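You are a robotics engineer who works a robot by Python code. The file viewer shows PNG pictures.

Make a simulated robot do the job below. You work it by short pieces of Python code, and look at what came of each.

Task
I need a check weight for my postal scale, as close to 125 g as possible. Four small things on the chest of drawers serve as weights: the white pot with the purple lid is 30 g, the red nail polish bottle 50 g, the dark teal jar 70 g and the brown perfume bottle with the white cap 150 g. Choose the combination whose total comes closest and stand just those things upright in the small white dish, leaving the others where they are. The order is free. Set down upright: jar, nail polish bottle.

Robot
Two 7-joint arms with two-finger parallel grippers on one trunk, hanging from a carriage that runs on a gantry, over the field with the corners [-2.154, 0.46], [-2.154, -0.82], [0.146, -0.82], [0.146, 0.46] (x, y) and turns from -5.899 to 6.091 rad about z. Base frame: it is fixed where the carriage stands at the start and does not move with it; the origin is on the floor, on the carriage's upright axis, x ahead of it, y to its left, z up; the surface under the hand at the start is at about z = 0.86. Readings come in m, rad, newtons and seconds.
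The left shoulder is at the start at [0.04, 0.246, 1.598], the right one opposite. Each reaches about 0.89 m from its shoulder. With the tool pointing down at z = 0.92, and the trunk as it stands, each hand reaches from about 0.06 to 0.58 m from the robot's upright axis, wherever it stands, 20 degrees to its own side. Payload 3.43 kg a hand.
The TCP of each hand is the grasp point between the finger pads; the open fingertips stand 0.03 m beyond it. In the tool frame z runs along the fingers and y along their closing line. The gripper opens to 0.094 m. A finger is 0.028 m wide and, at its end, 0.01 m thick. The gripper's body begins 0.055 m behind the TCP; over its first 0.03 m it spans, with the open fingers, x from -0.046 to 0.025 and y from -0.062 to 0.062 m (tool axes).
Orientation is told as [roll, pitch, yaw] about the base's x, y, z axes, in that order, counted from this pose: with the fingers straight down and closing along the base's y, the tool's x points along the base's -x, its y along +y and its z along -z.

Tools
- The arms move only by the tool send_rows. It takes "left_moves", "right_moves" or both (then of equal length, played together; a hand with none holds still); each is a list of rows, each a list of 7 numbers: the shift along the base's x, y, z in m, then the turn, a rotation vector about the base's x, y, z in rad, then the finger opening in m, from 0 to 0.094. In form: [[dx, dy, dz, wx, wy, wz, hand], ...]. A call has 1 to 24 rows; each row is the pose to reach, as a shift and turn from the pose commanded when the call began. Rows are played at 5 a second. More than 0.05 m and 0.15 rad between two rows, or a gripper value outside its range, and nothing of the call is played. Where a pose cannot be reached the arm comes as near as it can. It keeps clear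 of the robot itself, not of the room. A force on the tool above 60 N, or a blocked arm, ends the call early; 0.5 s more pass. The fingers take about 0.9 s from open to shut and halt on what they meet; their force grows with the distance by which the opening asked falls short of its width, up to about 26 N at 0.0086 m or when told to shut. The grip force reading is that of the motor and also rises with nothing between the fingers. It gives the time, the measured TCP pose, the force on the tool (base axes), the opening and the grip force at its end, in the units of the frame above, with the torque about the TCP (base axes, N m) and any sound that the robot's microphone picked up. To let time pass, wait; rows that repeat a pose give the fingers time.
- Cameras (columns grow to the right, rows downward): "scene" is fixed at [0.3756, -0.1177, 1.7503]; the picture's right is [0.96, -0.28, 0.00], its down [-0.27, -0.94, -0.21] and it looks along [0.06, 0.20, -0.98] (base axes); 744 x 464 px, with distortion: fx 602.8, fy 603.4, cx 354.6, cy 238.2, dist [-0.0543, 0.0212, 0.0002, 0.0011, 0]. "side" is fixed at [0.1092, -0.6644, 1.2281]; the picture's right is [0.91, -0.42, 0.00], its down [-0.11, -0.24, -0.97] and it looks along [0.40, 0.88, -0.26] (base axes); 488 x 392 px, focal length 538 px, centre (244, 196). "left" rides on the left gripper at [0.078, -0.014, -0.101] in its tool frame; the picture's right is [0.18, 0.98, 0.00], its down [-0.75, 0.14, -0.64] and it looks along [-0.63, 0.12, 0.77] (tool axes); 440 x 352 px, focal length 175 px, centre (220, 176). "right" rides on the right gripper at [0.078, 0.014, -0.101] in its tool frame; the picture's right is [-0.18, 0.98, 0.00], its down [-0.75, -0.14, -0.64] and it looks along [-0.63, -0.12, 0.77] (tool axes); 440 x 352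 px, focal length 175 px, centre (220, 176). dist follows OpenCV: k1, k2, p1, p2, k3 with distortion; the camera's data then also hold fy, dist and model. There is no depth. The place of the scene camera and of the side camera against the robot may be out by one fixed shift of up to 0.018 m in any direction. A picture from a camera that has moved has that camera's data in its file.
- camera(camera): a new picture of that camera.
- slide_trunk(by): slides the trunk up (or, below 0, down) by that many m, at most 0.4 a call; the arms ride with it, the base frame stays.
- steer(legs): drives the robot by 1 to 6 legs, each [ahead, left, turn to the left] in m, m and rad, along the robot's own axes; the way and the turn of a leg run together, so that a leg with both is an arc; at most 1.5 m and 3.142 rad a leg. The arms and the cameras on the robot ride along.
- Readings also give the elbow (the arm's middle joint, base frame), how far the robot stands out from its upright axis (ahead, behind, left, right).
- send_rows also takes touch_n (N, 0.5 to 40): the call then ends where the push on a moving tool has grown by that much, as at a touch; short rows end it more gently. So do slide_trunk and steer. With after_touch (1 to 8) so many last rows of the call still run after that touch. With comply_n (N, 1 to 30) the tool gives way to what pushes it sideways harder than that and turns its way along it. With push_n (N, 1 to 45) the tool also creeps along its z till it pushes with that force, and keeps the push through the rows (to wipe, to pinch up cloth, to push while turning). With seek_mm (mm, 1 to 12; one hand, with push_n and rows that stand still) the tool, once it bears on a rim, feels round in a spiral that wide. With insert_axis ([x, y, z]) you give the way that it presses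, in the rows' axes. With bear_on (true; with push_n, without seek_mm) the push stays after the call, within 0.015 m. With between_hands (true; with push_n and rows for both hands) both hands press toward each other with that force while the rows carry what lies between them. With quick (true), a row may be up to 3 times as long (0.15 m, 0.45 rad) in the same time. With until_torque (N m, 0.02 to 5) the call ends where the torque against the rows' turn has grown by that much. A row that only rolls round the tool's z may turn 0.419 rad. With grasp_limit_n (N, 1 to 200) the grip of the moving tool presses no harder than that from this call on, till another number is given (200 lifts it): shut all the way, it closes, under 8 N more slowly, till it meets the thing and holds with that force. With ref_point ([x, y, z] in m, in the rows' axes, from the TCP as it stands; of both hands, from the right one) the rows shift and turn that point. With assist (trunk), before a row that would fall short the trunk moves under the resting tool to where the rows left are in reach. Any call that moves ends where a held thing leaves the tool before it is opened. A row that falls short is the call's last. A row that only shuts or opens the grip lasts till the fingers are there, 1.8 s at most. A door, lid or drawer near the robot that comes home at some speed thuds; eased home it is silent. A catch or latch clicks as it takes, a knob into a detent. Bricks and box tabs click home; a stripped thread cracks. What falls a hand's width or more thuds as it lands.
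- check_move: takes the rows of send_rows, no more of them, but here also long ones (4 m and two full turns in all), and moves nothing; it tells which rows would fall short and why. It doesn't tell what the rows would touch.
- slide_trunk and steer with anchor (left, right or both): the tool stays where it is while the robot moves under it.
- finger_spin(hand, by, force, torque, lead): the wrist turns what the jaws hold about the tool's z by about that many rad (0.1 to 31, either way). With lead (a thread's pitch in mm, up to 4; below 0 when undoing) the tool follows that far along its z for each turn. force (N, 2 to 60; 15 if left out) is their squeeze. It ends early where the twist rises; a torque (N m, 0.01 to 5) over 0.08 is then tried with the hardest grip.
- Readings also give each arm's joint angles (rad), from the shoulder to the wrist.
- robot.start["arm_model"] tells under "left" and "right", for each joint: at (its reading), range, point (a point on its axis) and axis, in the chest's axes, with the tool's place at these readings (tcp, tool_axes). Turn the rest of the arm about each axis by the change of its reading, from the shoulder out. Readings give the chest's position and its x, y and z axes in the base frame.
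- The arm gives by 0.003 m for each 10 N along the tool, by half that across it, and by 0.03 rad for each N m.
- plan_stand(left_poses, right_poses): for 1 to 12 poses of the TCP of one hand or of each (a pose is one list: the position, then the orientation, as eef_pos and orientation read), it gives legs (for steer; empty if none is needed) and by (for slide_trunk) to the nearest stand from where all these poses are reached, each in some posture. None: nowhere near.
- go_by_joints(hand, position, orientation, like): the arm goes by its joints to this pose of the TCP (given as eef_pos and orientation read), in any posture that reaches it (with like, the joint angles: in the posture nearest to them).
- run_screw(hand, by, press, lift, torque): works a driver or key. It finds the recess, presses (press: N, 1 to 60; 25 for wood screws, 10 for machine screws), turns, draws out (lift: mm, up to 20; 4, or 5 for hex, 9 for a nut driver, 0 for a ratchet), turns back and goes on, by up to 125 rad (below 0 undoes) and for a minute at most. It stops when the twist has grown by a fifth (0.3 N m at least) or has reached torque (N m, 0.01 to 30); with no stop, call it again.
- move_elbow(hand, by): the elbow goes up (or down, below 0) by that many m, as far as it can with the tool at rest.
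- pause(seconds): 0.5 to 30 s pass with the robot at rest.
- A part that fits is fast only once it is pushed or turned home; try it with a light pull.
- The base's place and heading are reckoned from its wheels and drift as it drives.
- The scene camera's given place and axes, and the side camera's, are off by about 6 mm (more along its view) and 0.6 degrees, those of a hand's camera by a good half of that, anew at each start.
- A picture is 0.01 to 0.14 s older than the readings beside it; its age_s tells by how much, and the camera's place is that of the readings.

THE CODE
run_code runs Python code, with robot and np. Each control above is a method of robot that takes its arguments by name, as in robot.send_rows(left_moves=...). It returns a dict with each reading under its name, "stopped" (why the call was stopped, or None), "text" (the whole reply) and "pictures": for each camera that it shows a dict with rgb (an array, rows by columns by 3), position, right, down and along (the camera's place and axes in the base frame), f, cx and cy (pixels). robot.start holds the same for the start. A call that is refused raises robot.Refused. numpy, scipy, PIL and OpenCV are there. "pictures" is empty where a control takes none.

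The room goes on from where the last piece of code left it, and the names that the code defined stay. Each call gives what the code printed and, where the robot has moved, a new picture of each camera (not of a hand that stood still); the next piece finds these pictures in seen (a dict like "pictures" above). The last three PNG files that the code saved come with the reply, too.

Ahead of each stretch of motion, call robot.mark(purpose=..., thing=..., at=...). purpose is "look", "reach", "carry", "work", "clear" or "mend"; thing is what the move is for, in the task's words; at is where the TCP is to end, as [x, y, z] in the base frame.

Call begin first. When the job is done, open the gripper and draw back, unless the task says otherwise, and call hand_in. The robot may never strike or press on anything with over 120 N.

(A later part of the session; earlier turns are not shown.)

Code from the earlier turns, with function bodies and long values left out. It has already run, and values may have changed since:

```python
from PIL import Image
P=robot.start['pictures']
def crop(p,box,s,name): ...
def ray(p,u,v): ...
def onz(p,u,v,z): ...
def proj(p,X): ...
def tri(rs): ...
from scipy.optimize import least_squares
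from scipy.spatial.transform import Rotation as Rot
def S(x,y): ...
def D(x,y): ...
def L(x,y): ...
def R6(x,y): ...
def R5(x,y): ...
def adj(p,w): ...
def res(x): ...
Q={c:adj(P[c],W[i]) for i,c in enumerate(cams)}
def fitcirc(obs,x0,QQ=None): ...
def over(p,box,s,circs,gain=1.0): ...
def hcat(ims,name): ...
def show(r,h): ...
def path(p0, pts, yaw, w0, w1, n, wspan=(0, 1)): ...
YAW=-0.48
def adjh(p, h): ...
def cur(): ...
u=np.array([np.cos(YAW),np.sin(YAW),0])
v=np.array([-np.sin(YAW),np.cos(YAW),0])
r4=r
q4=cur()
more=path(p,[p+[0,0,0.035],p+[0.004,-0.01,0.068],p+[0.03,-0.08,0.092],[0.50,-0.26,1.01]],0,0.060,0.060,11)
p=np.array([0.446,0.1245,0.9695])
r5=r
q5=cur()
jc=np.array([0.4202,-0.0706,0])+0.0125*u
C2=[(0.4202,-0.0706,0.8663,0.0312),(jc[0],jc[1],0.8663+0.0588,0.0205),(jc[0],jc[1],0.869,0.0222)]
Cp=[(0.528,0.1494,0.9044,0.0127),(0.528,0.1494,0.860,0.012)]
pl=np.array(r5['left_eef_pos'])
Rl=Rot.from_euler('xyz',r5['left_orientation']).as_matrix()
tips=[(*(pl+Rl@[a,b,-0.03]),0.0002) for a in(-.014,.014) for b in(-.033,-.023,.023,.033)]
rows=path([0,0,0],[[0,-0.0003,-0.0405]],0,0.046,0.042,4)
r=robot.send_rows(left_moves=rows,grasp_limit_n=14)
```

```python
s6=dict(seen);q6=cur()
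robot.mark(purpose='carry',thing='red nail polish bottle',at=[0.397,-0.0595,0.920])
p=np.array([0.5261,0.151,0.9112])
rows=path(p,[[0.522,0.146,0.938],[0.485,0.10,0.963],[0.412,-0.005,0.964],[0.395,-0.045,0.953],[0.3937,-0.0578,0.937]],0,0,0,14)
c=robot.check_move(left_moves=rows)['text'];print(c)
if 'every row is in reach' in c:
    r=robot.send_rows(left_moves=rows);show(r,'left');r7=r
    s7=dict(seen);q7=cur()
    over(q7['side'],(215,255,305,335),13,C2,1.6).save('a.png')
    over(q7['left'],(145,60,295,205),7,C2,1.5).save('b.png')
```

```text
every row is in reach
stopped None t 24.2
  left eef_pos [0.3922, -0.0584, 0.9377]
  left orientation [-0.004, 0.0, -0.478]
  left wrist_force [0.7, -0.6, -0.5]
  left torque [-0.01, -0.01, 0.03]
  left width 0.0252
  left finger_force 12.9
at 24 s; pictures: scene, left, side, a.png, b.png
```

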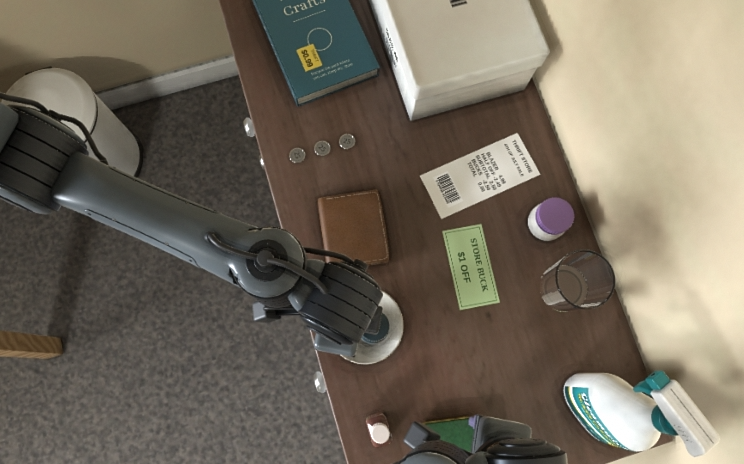

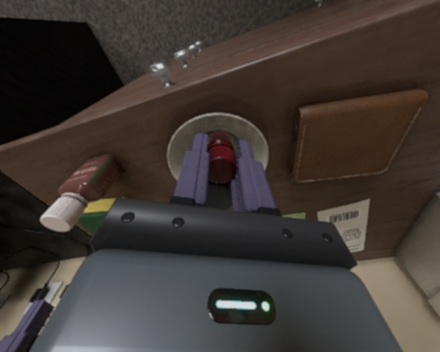

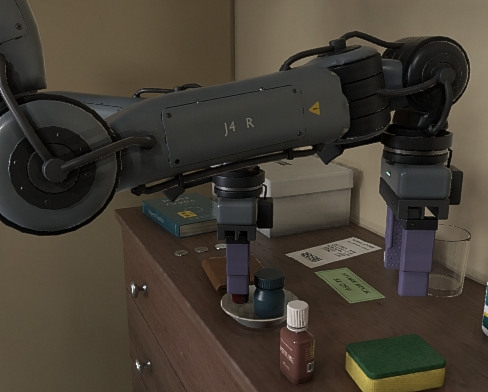

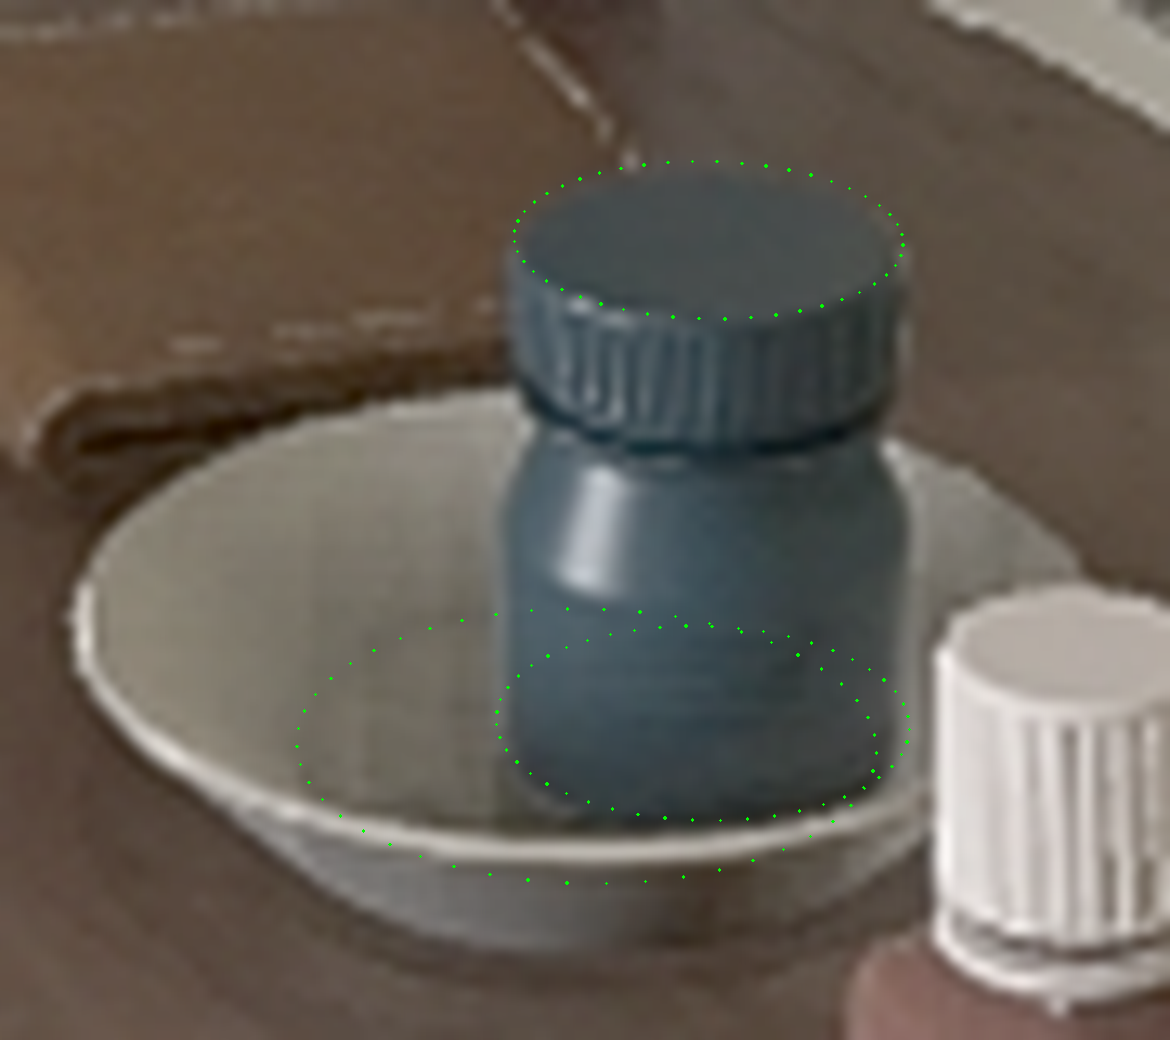

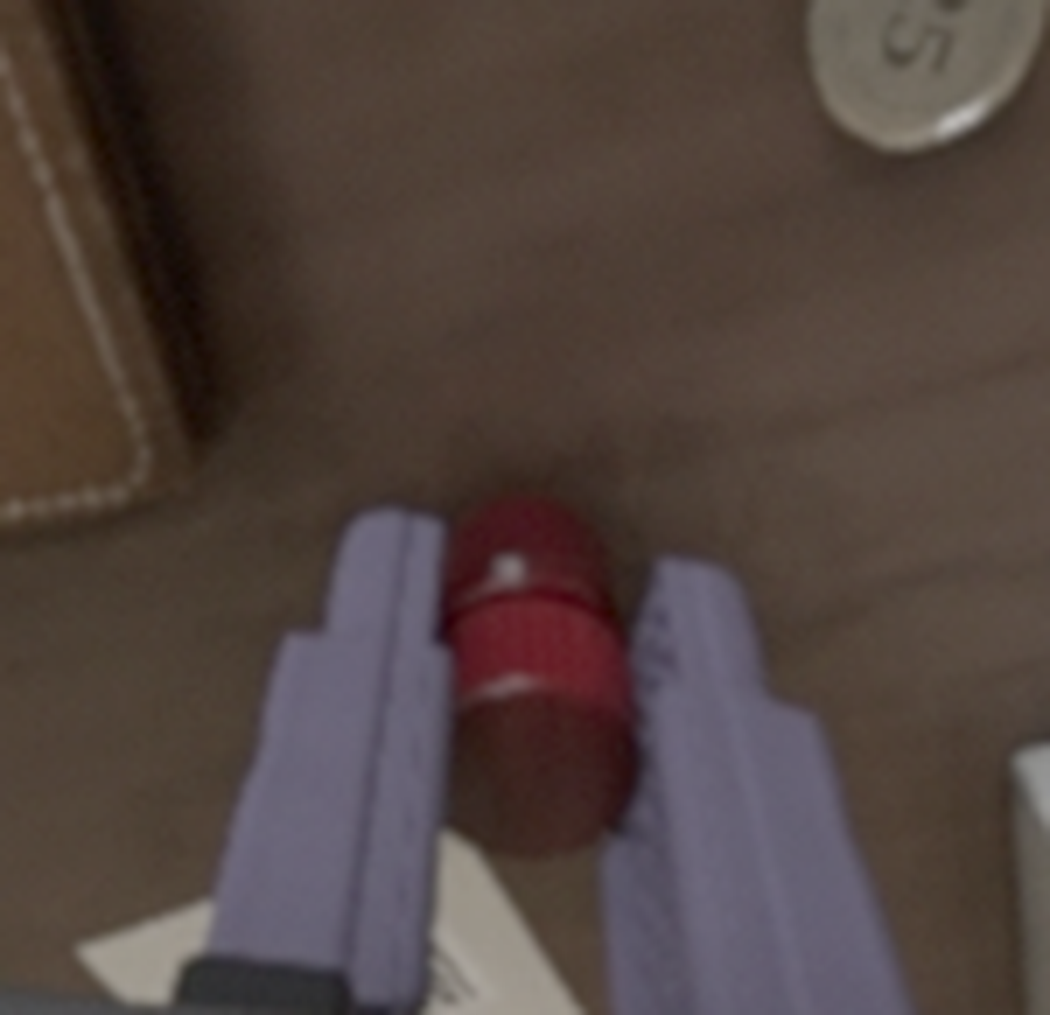

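```python
s7=dict(seen);q7=cur()
over(q7['side'],(215,255,305,335),13,C2,1.8).save('a.png')
over(q7['left'],(155,100,285,210),8,C2,1.6).save('b.png')
g=s7['side']['rgb'].astype(int)
np.set_printoptions(linewidth=200)
for y in(296,298,300): print(y,g[y,228:260,0],'\n   ',g[y,228:260,1])
```

```text
296 [ 64  65  70  78  40  35  37  40  36  35  31  27  25  23  19  16  11  10   4   7  25  64  60  58  65  51  25  26  33  43  71 118] 
    [ 59  59  61  62  18   7   8  12   9   9   7   5   7   8   7   6   4   5   0   4  22  61  57  55  63  52  30  34  42  51  78 124]
298 [ 63  60  61  74  51  41  40  37  38  39  36  32  30  30  28  26  18  12   6   9  26  60  53  53  56  56  32  32  39  60 106 142] 
    [ 57  54  52  61  29  14  12   9  11  14  12  10  11  15  15  16  10   5   2   7  24  58  50  49  54  57  39  41  49  69 113 148]
300 [64 65 66 69 52 44 42 40 37 37 34 35 32 30 26 24 18 12  6  8 24 52 51 49 49 60 37 34 33 33 46 72] 
    [58 58 58 58 33 21 16 15 13 14 13 15 14 16 14 14 10  6  2  6 22 49 48 47 49 64 44 45 45 45 57 82]
at 24 s; pictures: a.png, b.png
```

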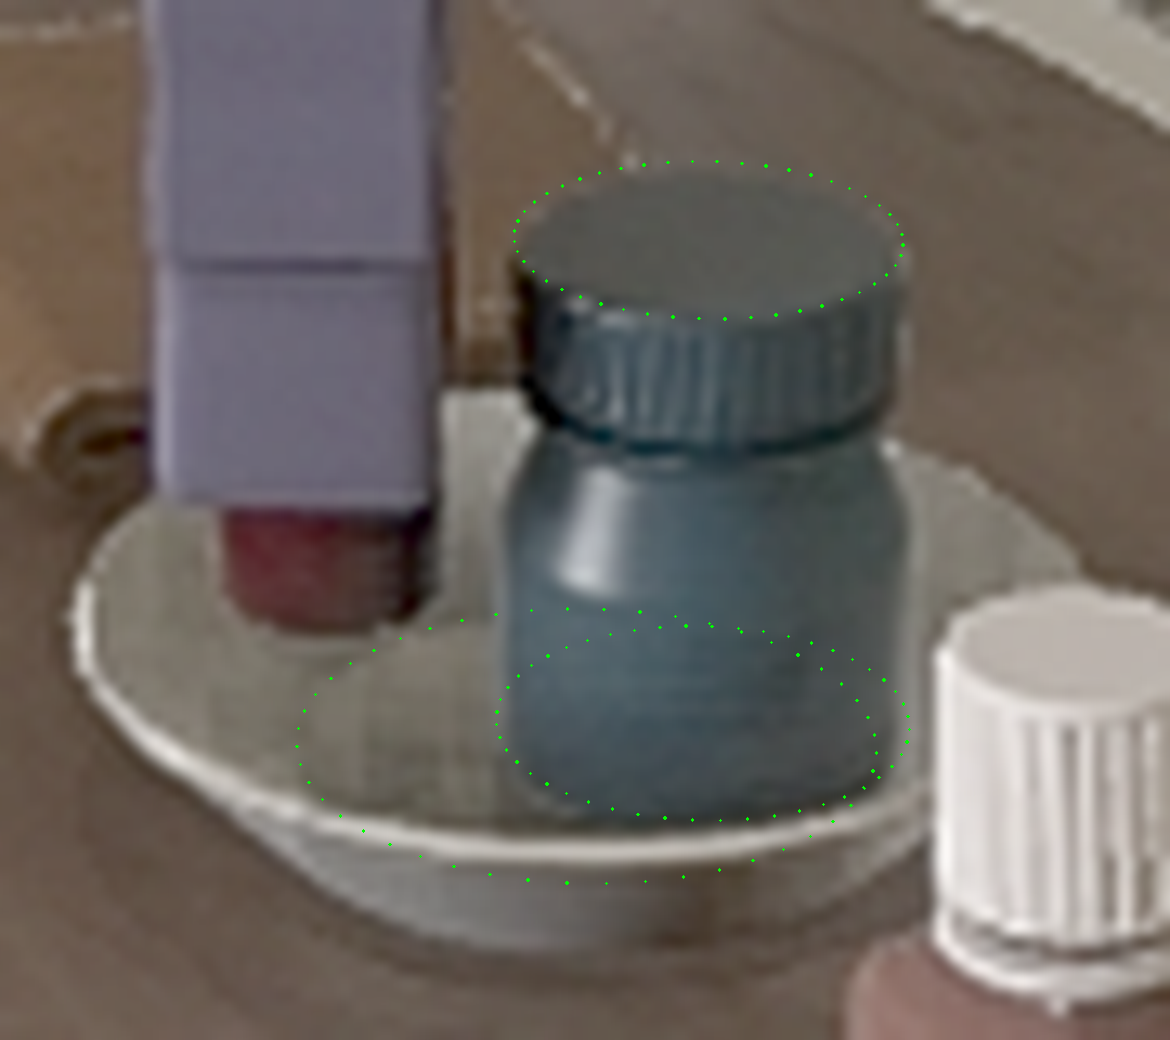

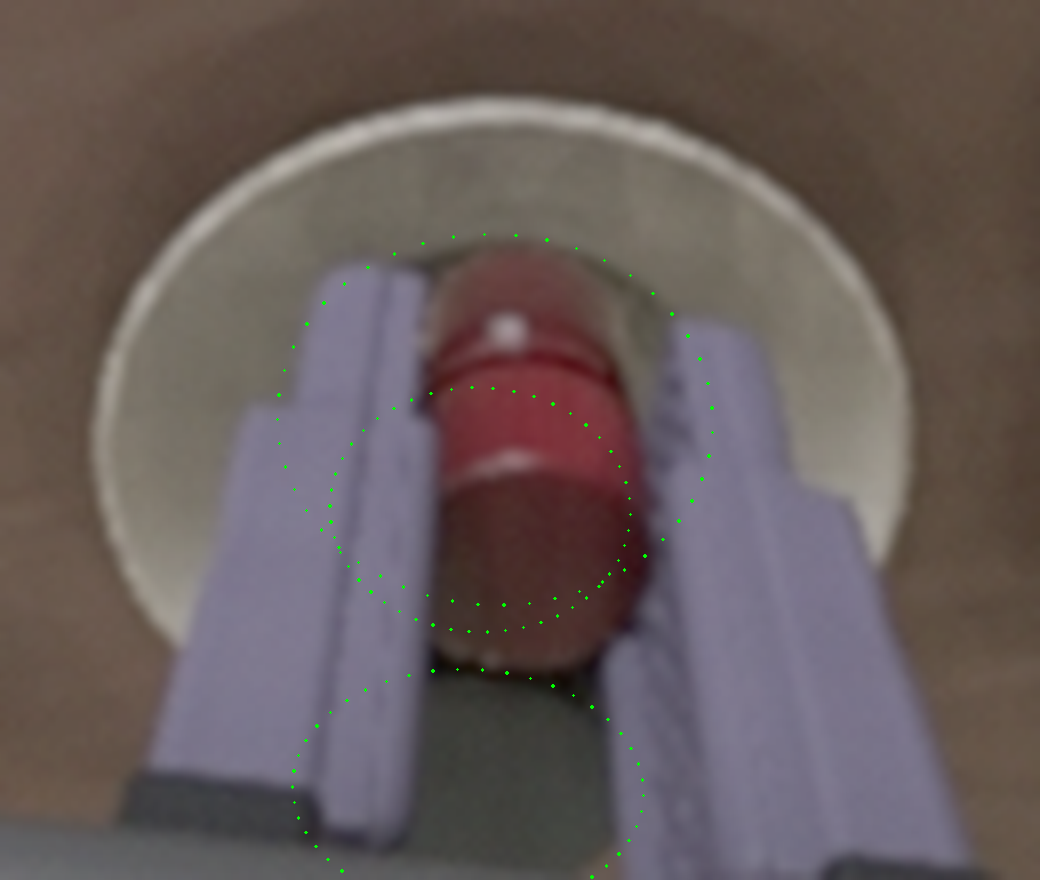

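```python
def LL(x,y):return (155+x/8,100+y/8)
pc=q7['left']
pts=np.array([onz(pc,*LL(*a),0.8835)[:2] for a in[(92,440),(914,420),(505,96),(200,212),(800,205),(125,575),(895,535),(350,118),(660,120)]])
s=least_squares(lambda x:np.linalg.norm(pts-x[:2],axis=1)-x[2],[.42,-.07,.055]);print(s.x,s.fun.round(4))
dc=np.r_[s.x[:2],0]
pl=np.array(r7['left_eef_pos'])
top=onz(pc,*LL(537,566),pl[2]-0.0065);print(top,'pol-dish u,v',(top-dc)@u,(top-dc)@v,'tcp-dish',(pl-dc)@u,(pl-dc)@v,'pol-tcp',(top-pl)@u,(top-pl)@v)
# jar against dish, from the scene picture
lid=onz(q5['scene'],335+(1203-810)/10,295+303/10,0.925);fl=onz(Q['scene'],*S(259.5,821)[1:],0.882)
print('jar-dish',(lid-fl)@u,(lid-fl)@v)
pc=q4['right']
pts=np.array([onz(pc,140+a/7,45+b/7,0.8835)[:2] for a,b in[(41,490),(1003,500),(525,33),(180,178),(860,165),(100,705),(965,680)]])
s=least_squares(lambda x:np.linalg.norm(pts-x[:2],axis=1)-x[2],[.42,-.07,.055]);print(s.x,s.fun.round(4))
e=np.array(r4['right_eef_pos'])-np.r_[s.x[:2],0];print('right tcp-dish',e@u,e@v)
```

```text
[ 0.41961114 -0.06904748  0.0541506 ] [-0.      0.0002  0.     -0.0006 -0.      0.0003 -0.0004  0.0001  0.0004]
[ 0.39583606 -0.05755799  0.9312    ] pol-dish u,v -0.026393979802921512 -0.0007877175199583163 tcp-dish -0.029230326905353418 -0.0032136353269623056 pol-tcp 0.0028363471024319105 0.0024259178070039893
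jar-dish 0.012041898552661977 -0.0008453162627595923
[ 0.41738309 -0.0697888   0.05418656] [ 0.0003 -0.0001  0.0001 -0.0006  0.0004  0.0001 -0.0001]
right tcp-dish 0.015326723481133793 -0.0006016225045811941
at 24 s; pictures: none, as the robot has not moved
```

```python
robot.mark(purpose='carry',thing='red nail polish bottle',at=[0.3975,-0.0605,0.919])
d=0.0051*u
rows=[[d[0]*f,d[1]*f,-z,0,0,0,0.0] for f,z in[(0.35,0.003),(0.75,0.007),(1,0.011),(1,0.0135)]]
rows+=[[d[0],d[1],-(0.0135+0.0011*i),0,0,0,0.0] for i in range(1,12)]
r=robot.send_rows(left_moves=rows,touch_n=2.5);show(r,'left');r8=r
```

```text
stopped stopped in row 11 (left hand): the force on the tool changed by as much as was asked; the commanded pose now lies on the row's line, as far along as the tool got t 26.8
  left eef_pos [0.3964, -0.0604, 0.9186]
  left orientation [-0.004, 0.0, -0.478]
  left wrist_force [-0.4, 0.0, 0.0]
  left torque [0.03, -0.02, 0.0]
  left width 0.0252
  left finger_force 12.6
at 27 s; pictures: scene, left, side
```

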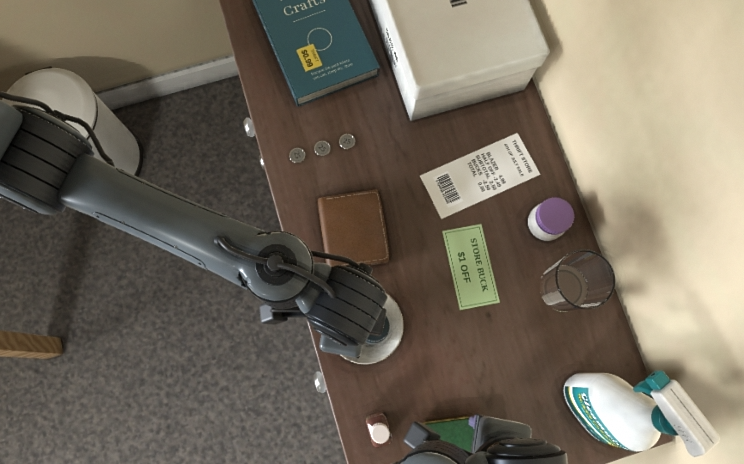

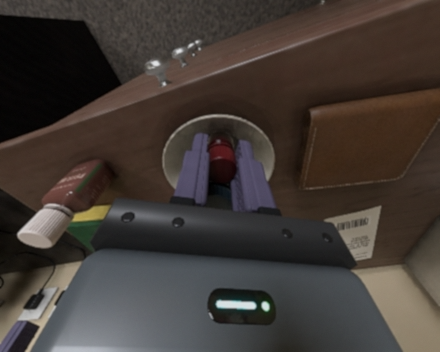

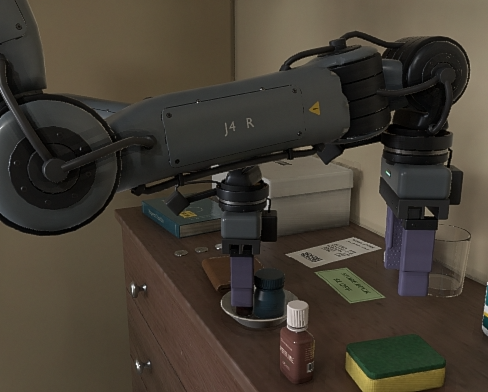

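```python
s8=dict(seen);q8=cur()
over(q8['side'],(215,255,305,335),13,C2,1.8).save('a.png')
over(q8['left'],(150,95,290,210),8,[],1.6).save('b.png')
```

```text
at 27 s; pictures: a.png, b.png
```

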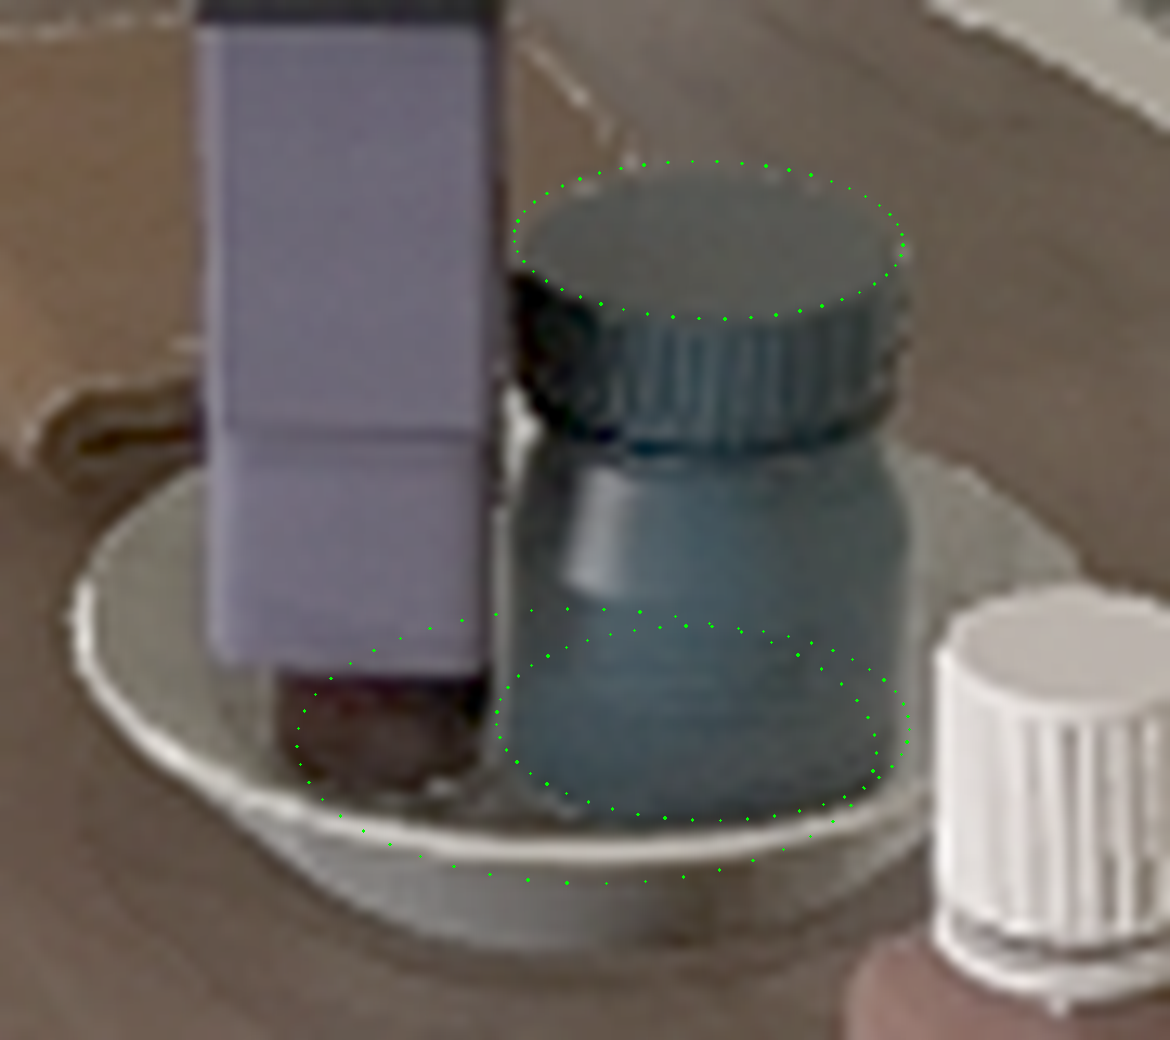

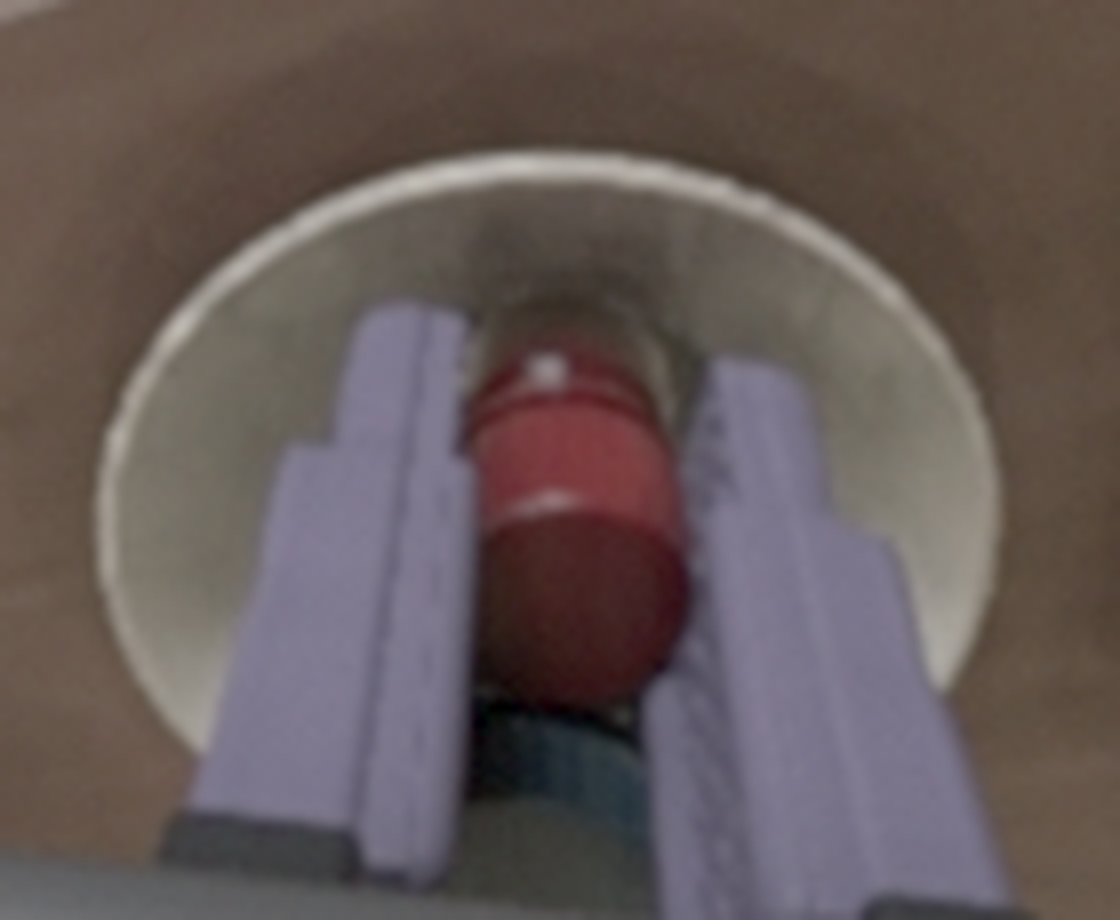

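```python
robot.mark(purpose='clear',thing='red nail polish bottle',at=[0.42,0.11,1.02])
p=np.array(r8['left_eef_pos'])
rows=[[0,0,0,0,0,0,0.044],[0,0,0.001,0,0,0,0.044]]
more=path(p,[p+[-0.001,0.0005,0.03],p+[-0.003,0.006,0.062],p+[0.005,0.07,0.092],[0.42,0.11,1.02]],0,0.044,0.07,11,wspan=(0.4,1))
r=robot.send_rows(left_moves=rows+more);show(r,'left');print(r['text'][-300:])
```

```text
stopped None t 30.2
  left eef_pos [0.4037, 0.0122, 1.0123]
  left orientation [0.006, -0.001, -0.479]
  left wrist_force [0.1, -0.1, 0.0]
  left torque [-0.01, -0.02, 0.0]
  left width 0.0543
  left finger_force 0.1
oints allow a turn about the tool's z of: [0.0, -3.665]
trunk travel left (down, up): [-0.621, 0.16]
robot x, y, heading: [-0.0009, 0.0017, -0.002]
stands out: [0.548, 0.094, 0.311, 0.316]
chest position: [0.0004, 0.0005, 1.4672]
chest axes: [[1.0, 0.0, 0.0], [0.0, 1.0, -0.0001], [0.0, 0.0001, 1.0]]
at 30 s; pictures: scene, left, side
```

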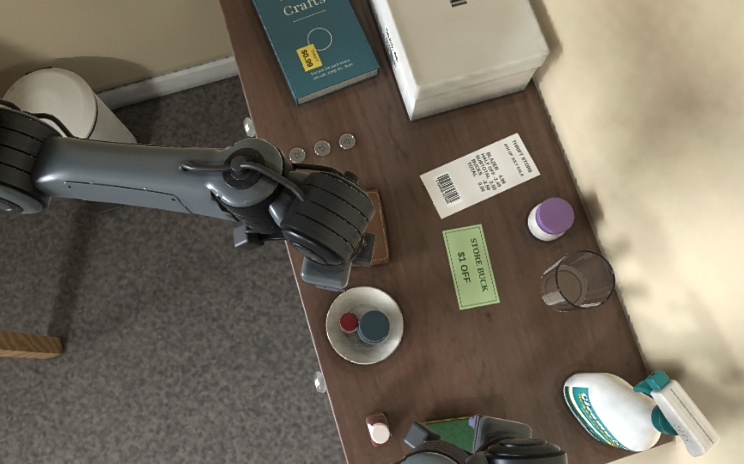

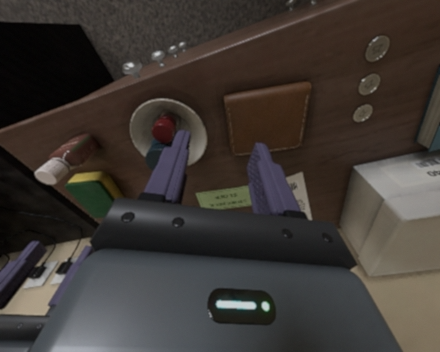

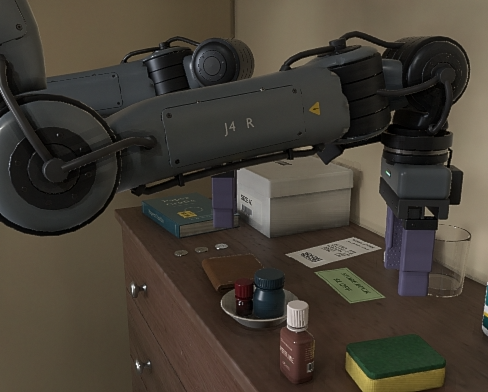

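```python
s9=dict(seen);q9=cur()
over(q9['side'],(215,255,305,335),12,[],1.8).save('a.png')
over(q9['scene'],(320,280,410,370),10,[],1.3).save('b.png')
df=np.abs(s9['scene']['rgb'].astype(int)-P['scene']['rgb'].astype(int)).sum(2)
Image.fromarray(np.clip(df*2,0,255).astype(np.uint8)).resize((1116,696)).save('c.png')
```

```text
at 30 s; pictures: a.png, b.png, c.png
```

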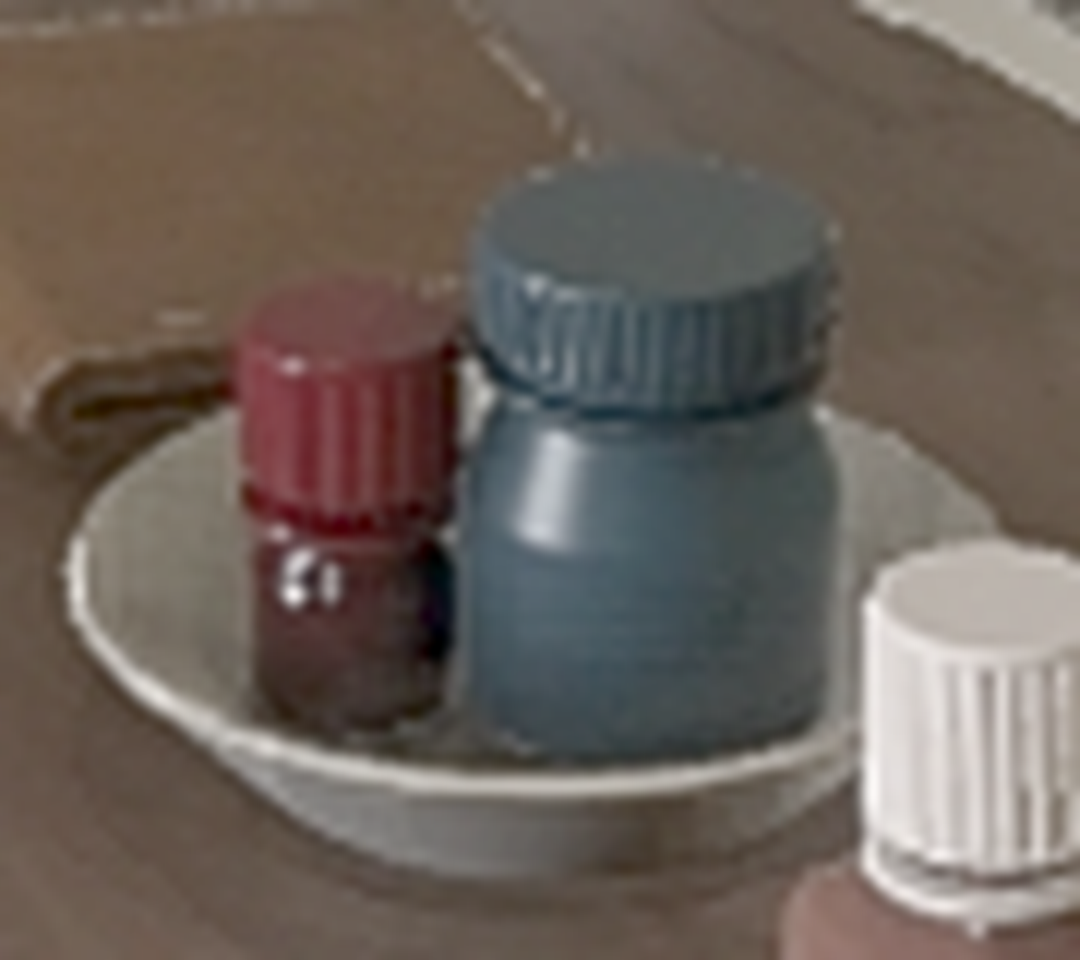

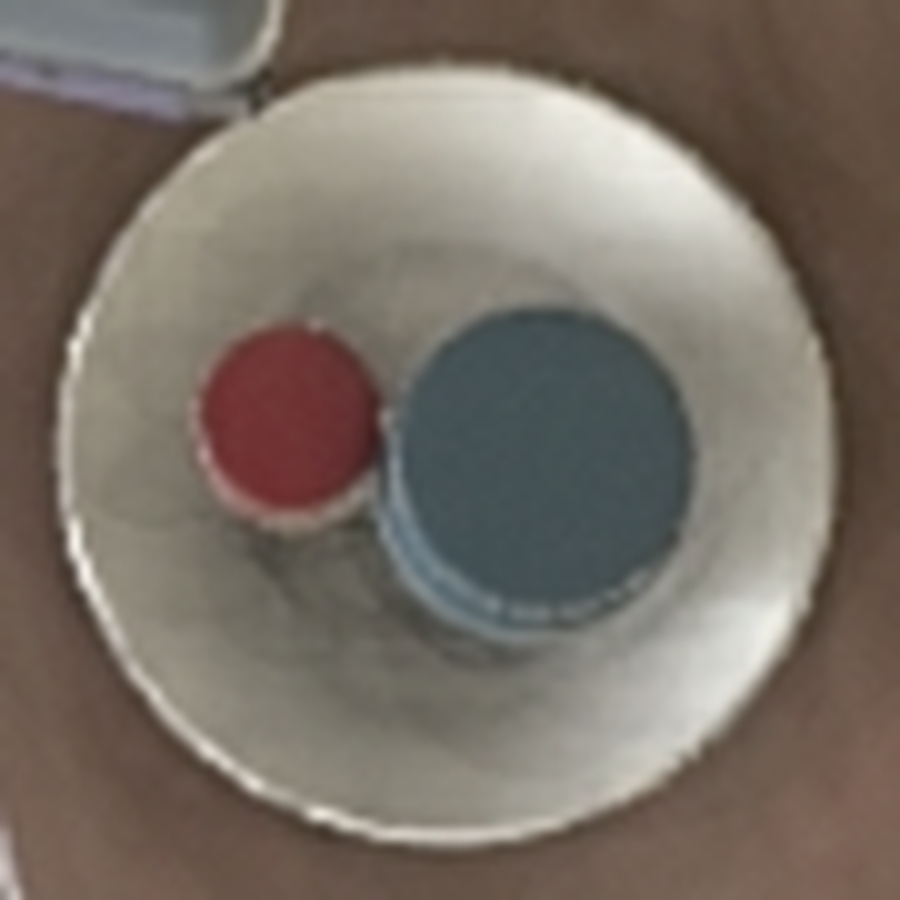

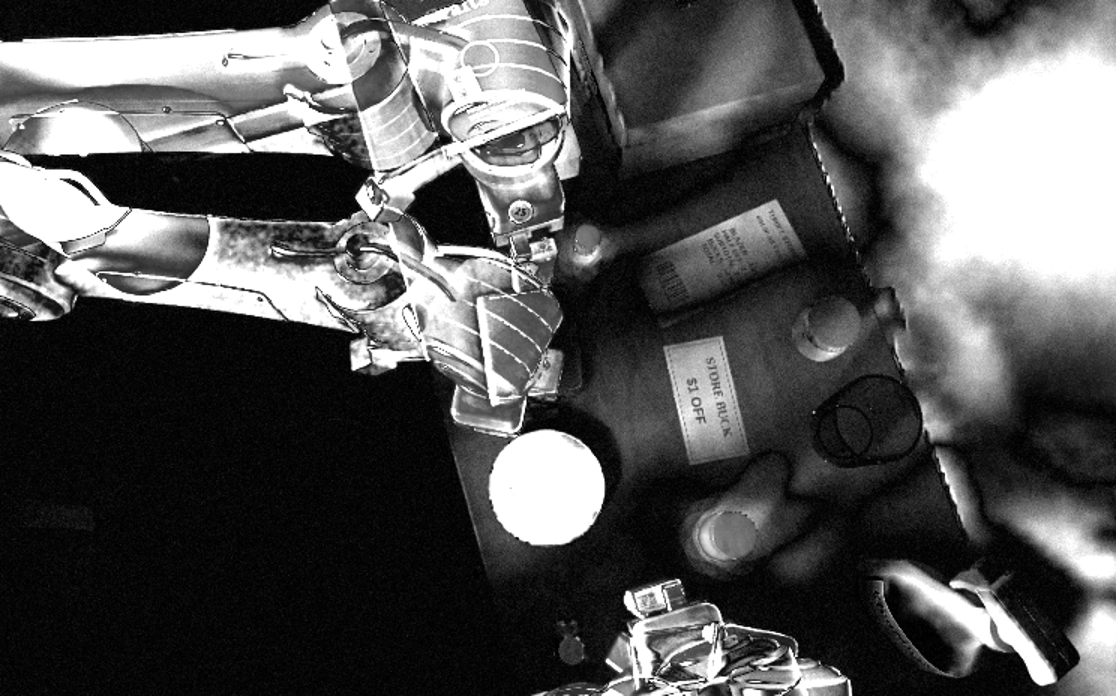

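```python
print(r['text']);print(np.round(rows+more,3))
```

```text
time_s: 30.2
left_eef_pos: [0.4037, 0.0122, 1.0123]
left_orientation: [0.006, -0.001, -0.479]
left_wrist_force: [0.1, -0.1, 0.0]
left_torque: [-0.01, -0.02, 0.0]
left_width: 0.0543
left_finger_force: 0.1
left_joint angles: [0.082, -0.14, -0.445, 1.7, -0.349, -1.848, 0.316]
left_elbow: [0.0949, 0.187, 1.1349]
left hand out of reach, approached as far as the arm can: row 9 (row 9: the arm would meet the robot's body; short by 0.026 m and 0.0 rad)
right_eef_pos: [0.4993, -0.2604, 1.0107]
right_orientation: [0.002, 0.001, -0.481]
right_wrist_force: [0.0, 0.4, 0.5]
right_torque: [0.0, 0.02, 0.02]
right_width: 0.0598
right_finger_force: 0.1
right_joint angles: [0.22, 0.056, -0.075, 1.593, 0.307, -1.817, 0.243]
right_elbow: [0.1462, -0.2618, 1.1424]
left joints allow a turn about the tool's z of: [0.0, -3.665]
trunk travel left (down, up): [-0.621, 0.16]
robot x, y, heading: [-0.0009, 0.0017, -0.002]
stands out: [0.548, 0.094, 0.311, 0.316]
chest position: [0.0004, 0.0005, 1.4672]
chest axes: [[1.0, 0.0, 0.0], [0.0, 1.0, -0.0001], [0.0, 0.0001, 1.0]]
[[ 0.     0.     0.     0.     0.     0.     0.044]
 [ 0.     0.     0.001  0.     0.     0.     0.044]
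 [-0.     0.     0.009  0.     0.     0.     0.044]
 [-0.001  0.     0.025  0.     0.     0.     0.044]
 [-0.002  0.002  0.048  0.     0.     0.     0.044]
 [-0.003  0.011  0.068  0.     0.     0.     0.044]
 [ 0.     0.037  0.083  0.     0.     0.     0.046]
 [ 0.005  0.07   0.092  0.     0.     0.     0.05 ]
 [ 0.009  0.098  0.096  0.     0.     0.     0.054]
 [ 0.014  0.124  0.099  0.     0.     0.     0.058]
 [ 0.018  0.145  0.101  0.     0.     0.     0.062]
 [ 0.022  0.161  0.101  0.     0.     0.     0.066]
 [ 0.024  0.17   0.101  0.     0.     0.     0.07 ]]
at 30 s; pictures: none, as the robot has not moved
```

Request:
hand_in()

```text
Handed in.
```

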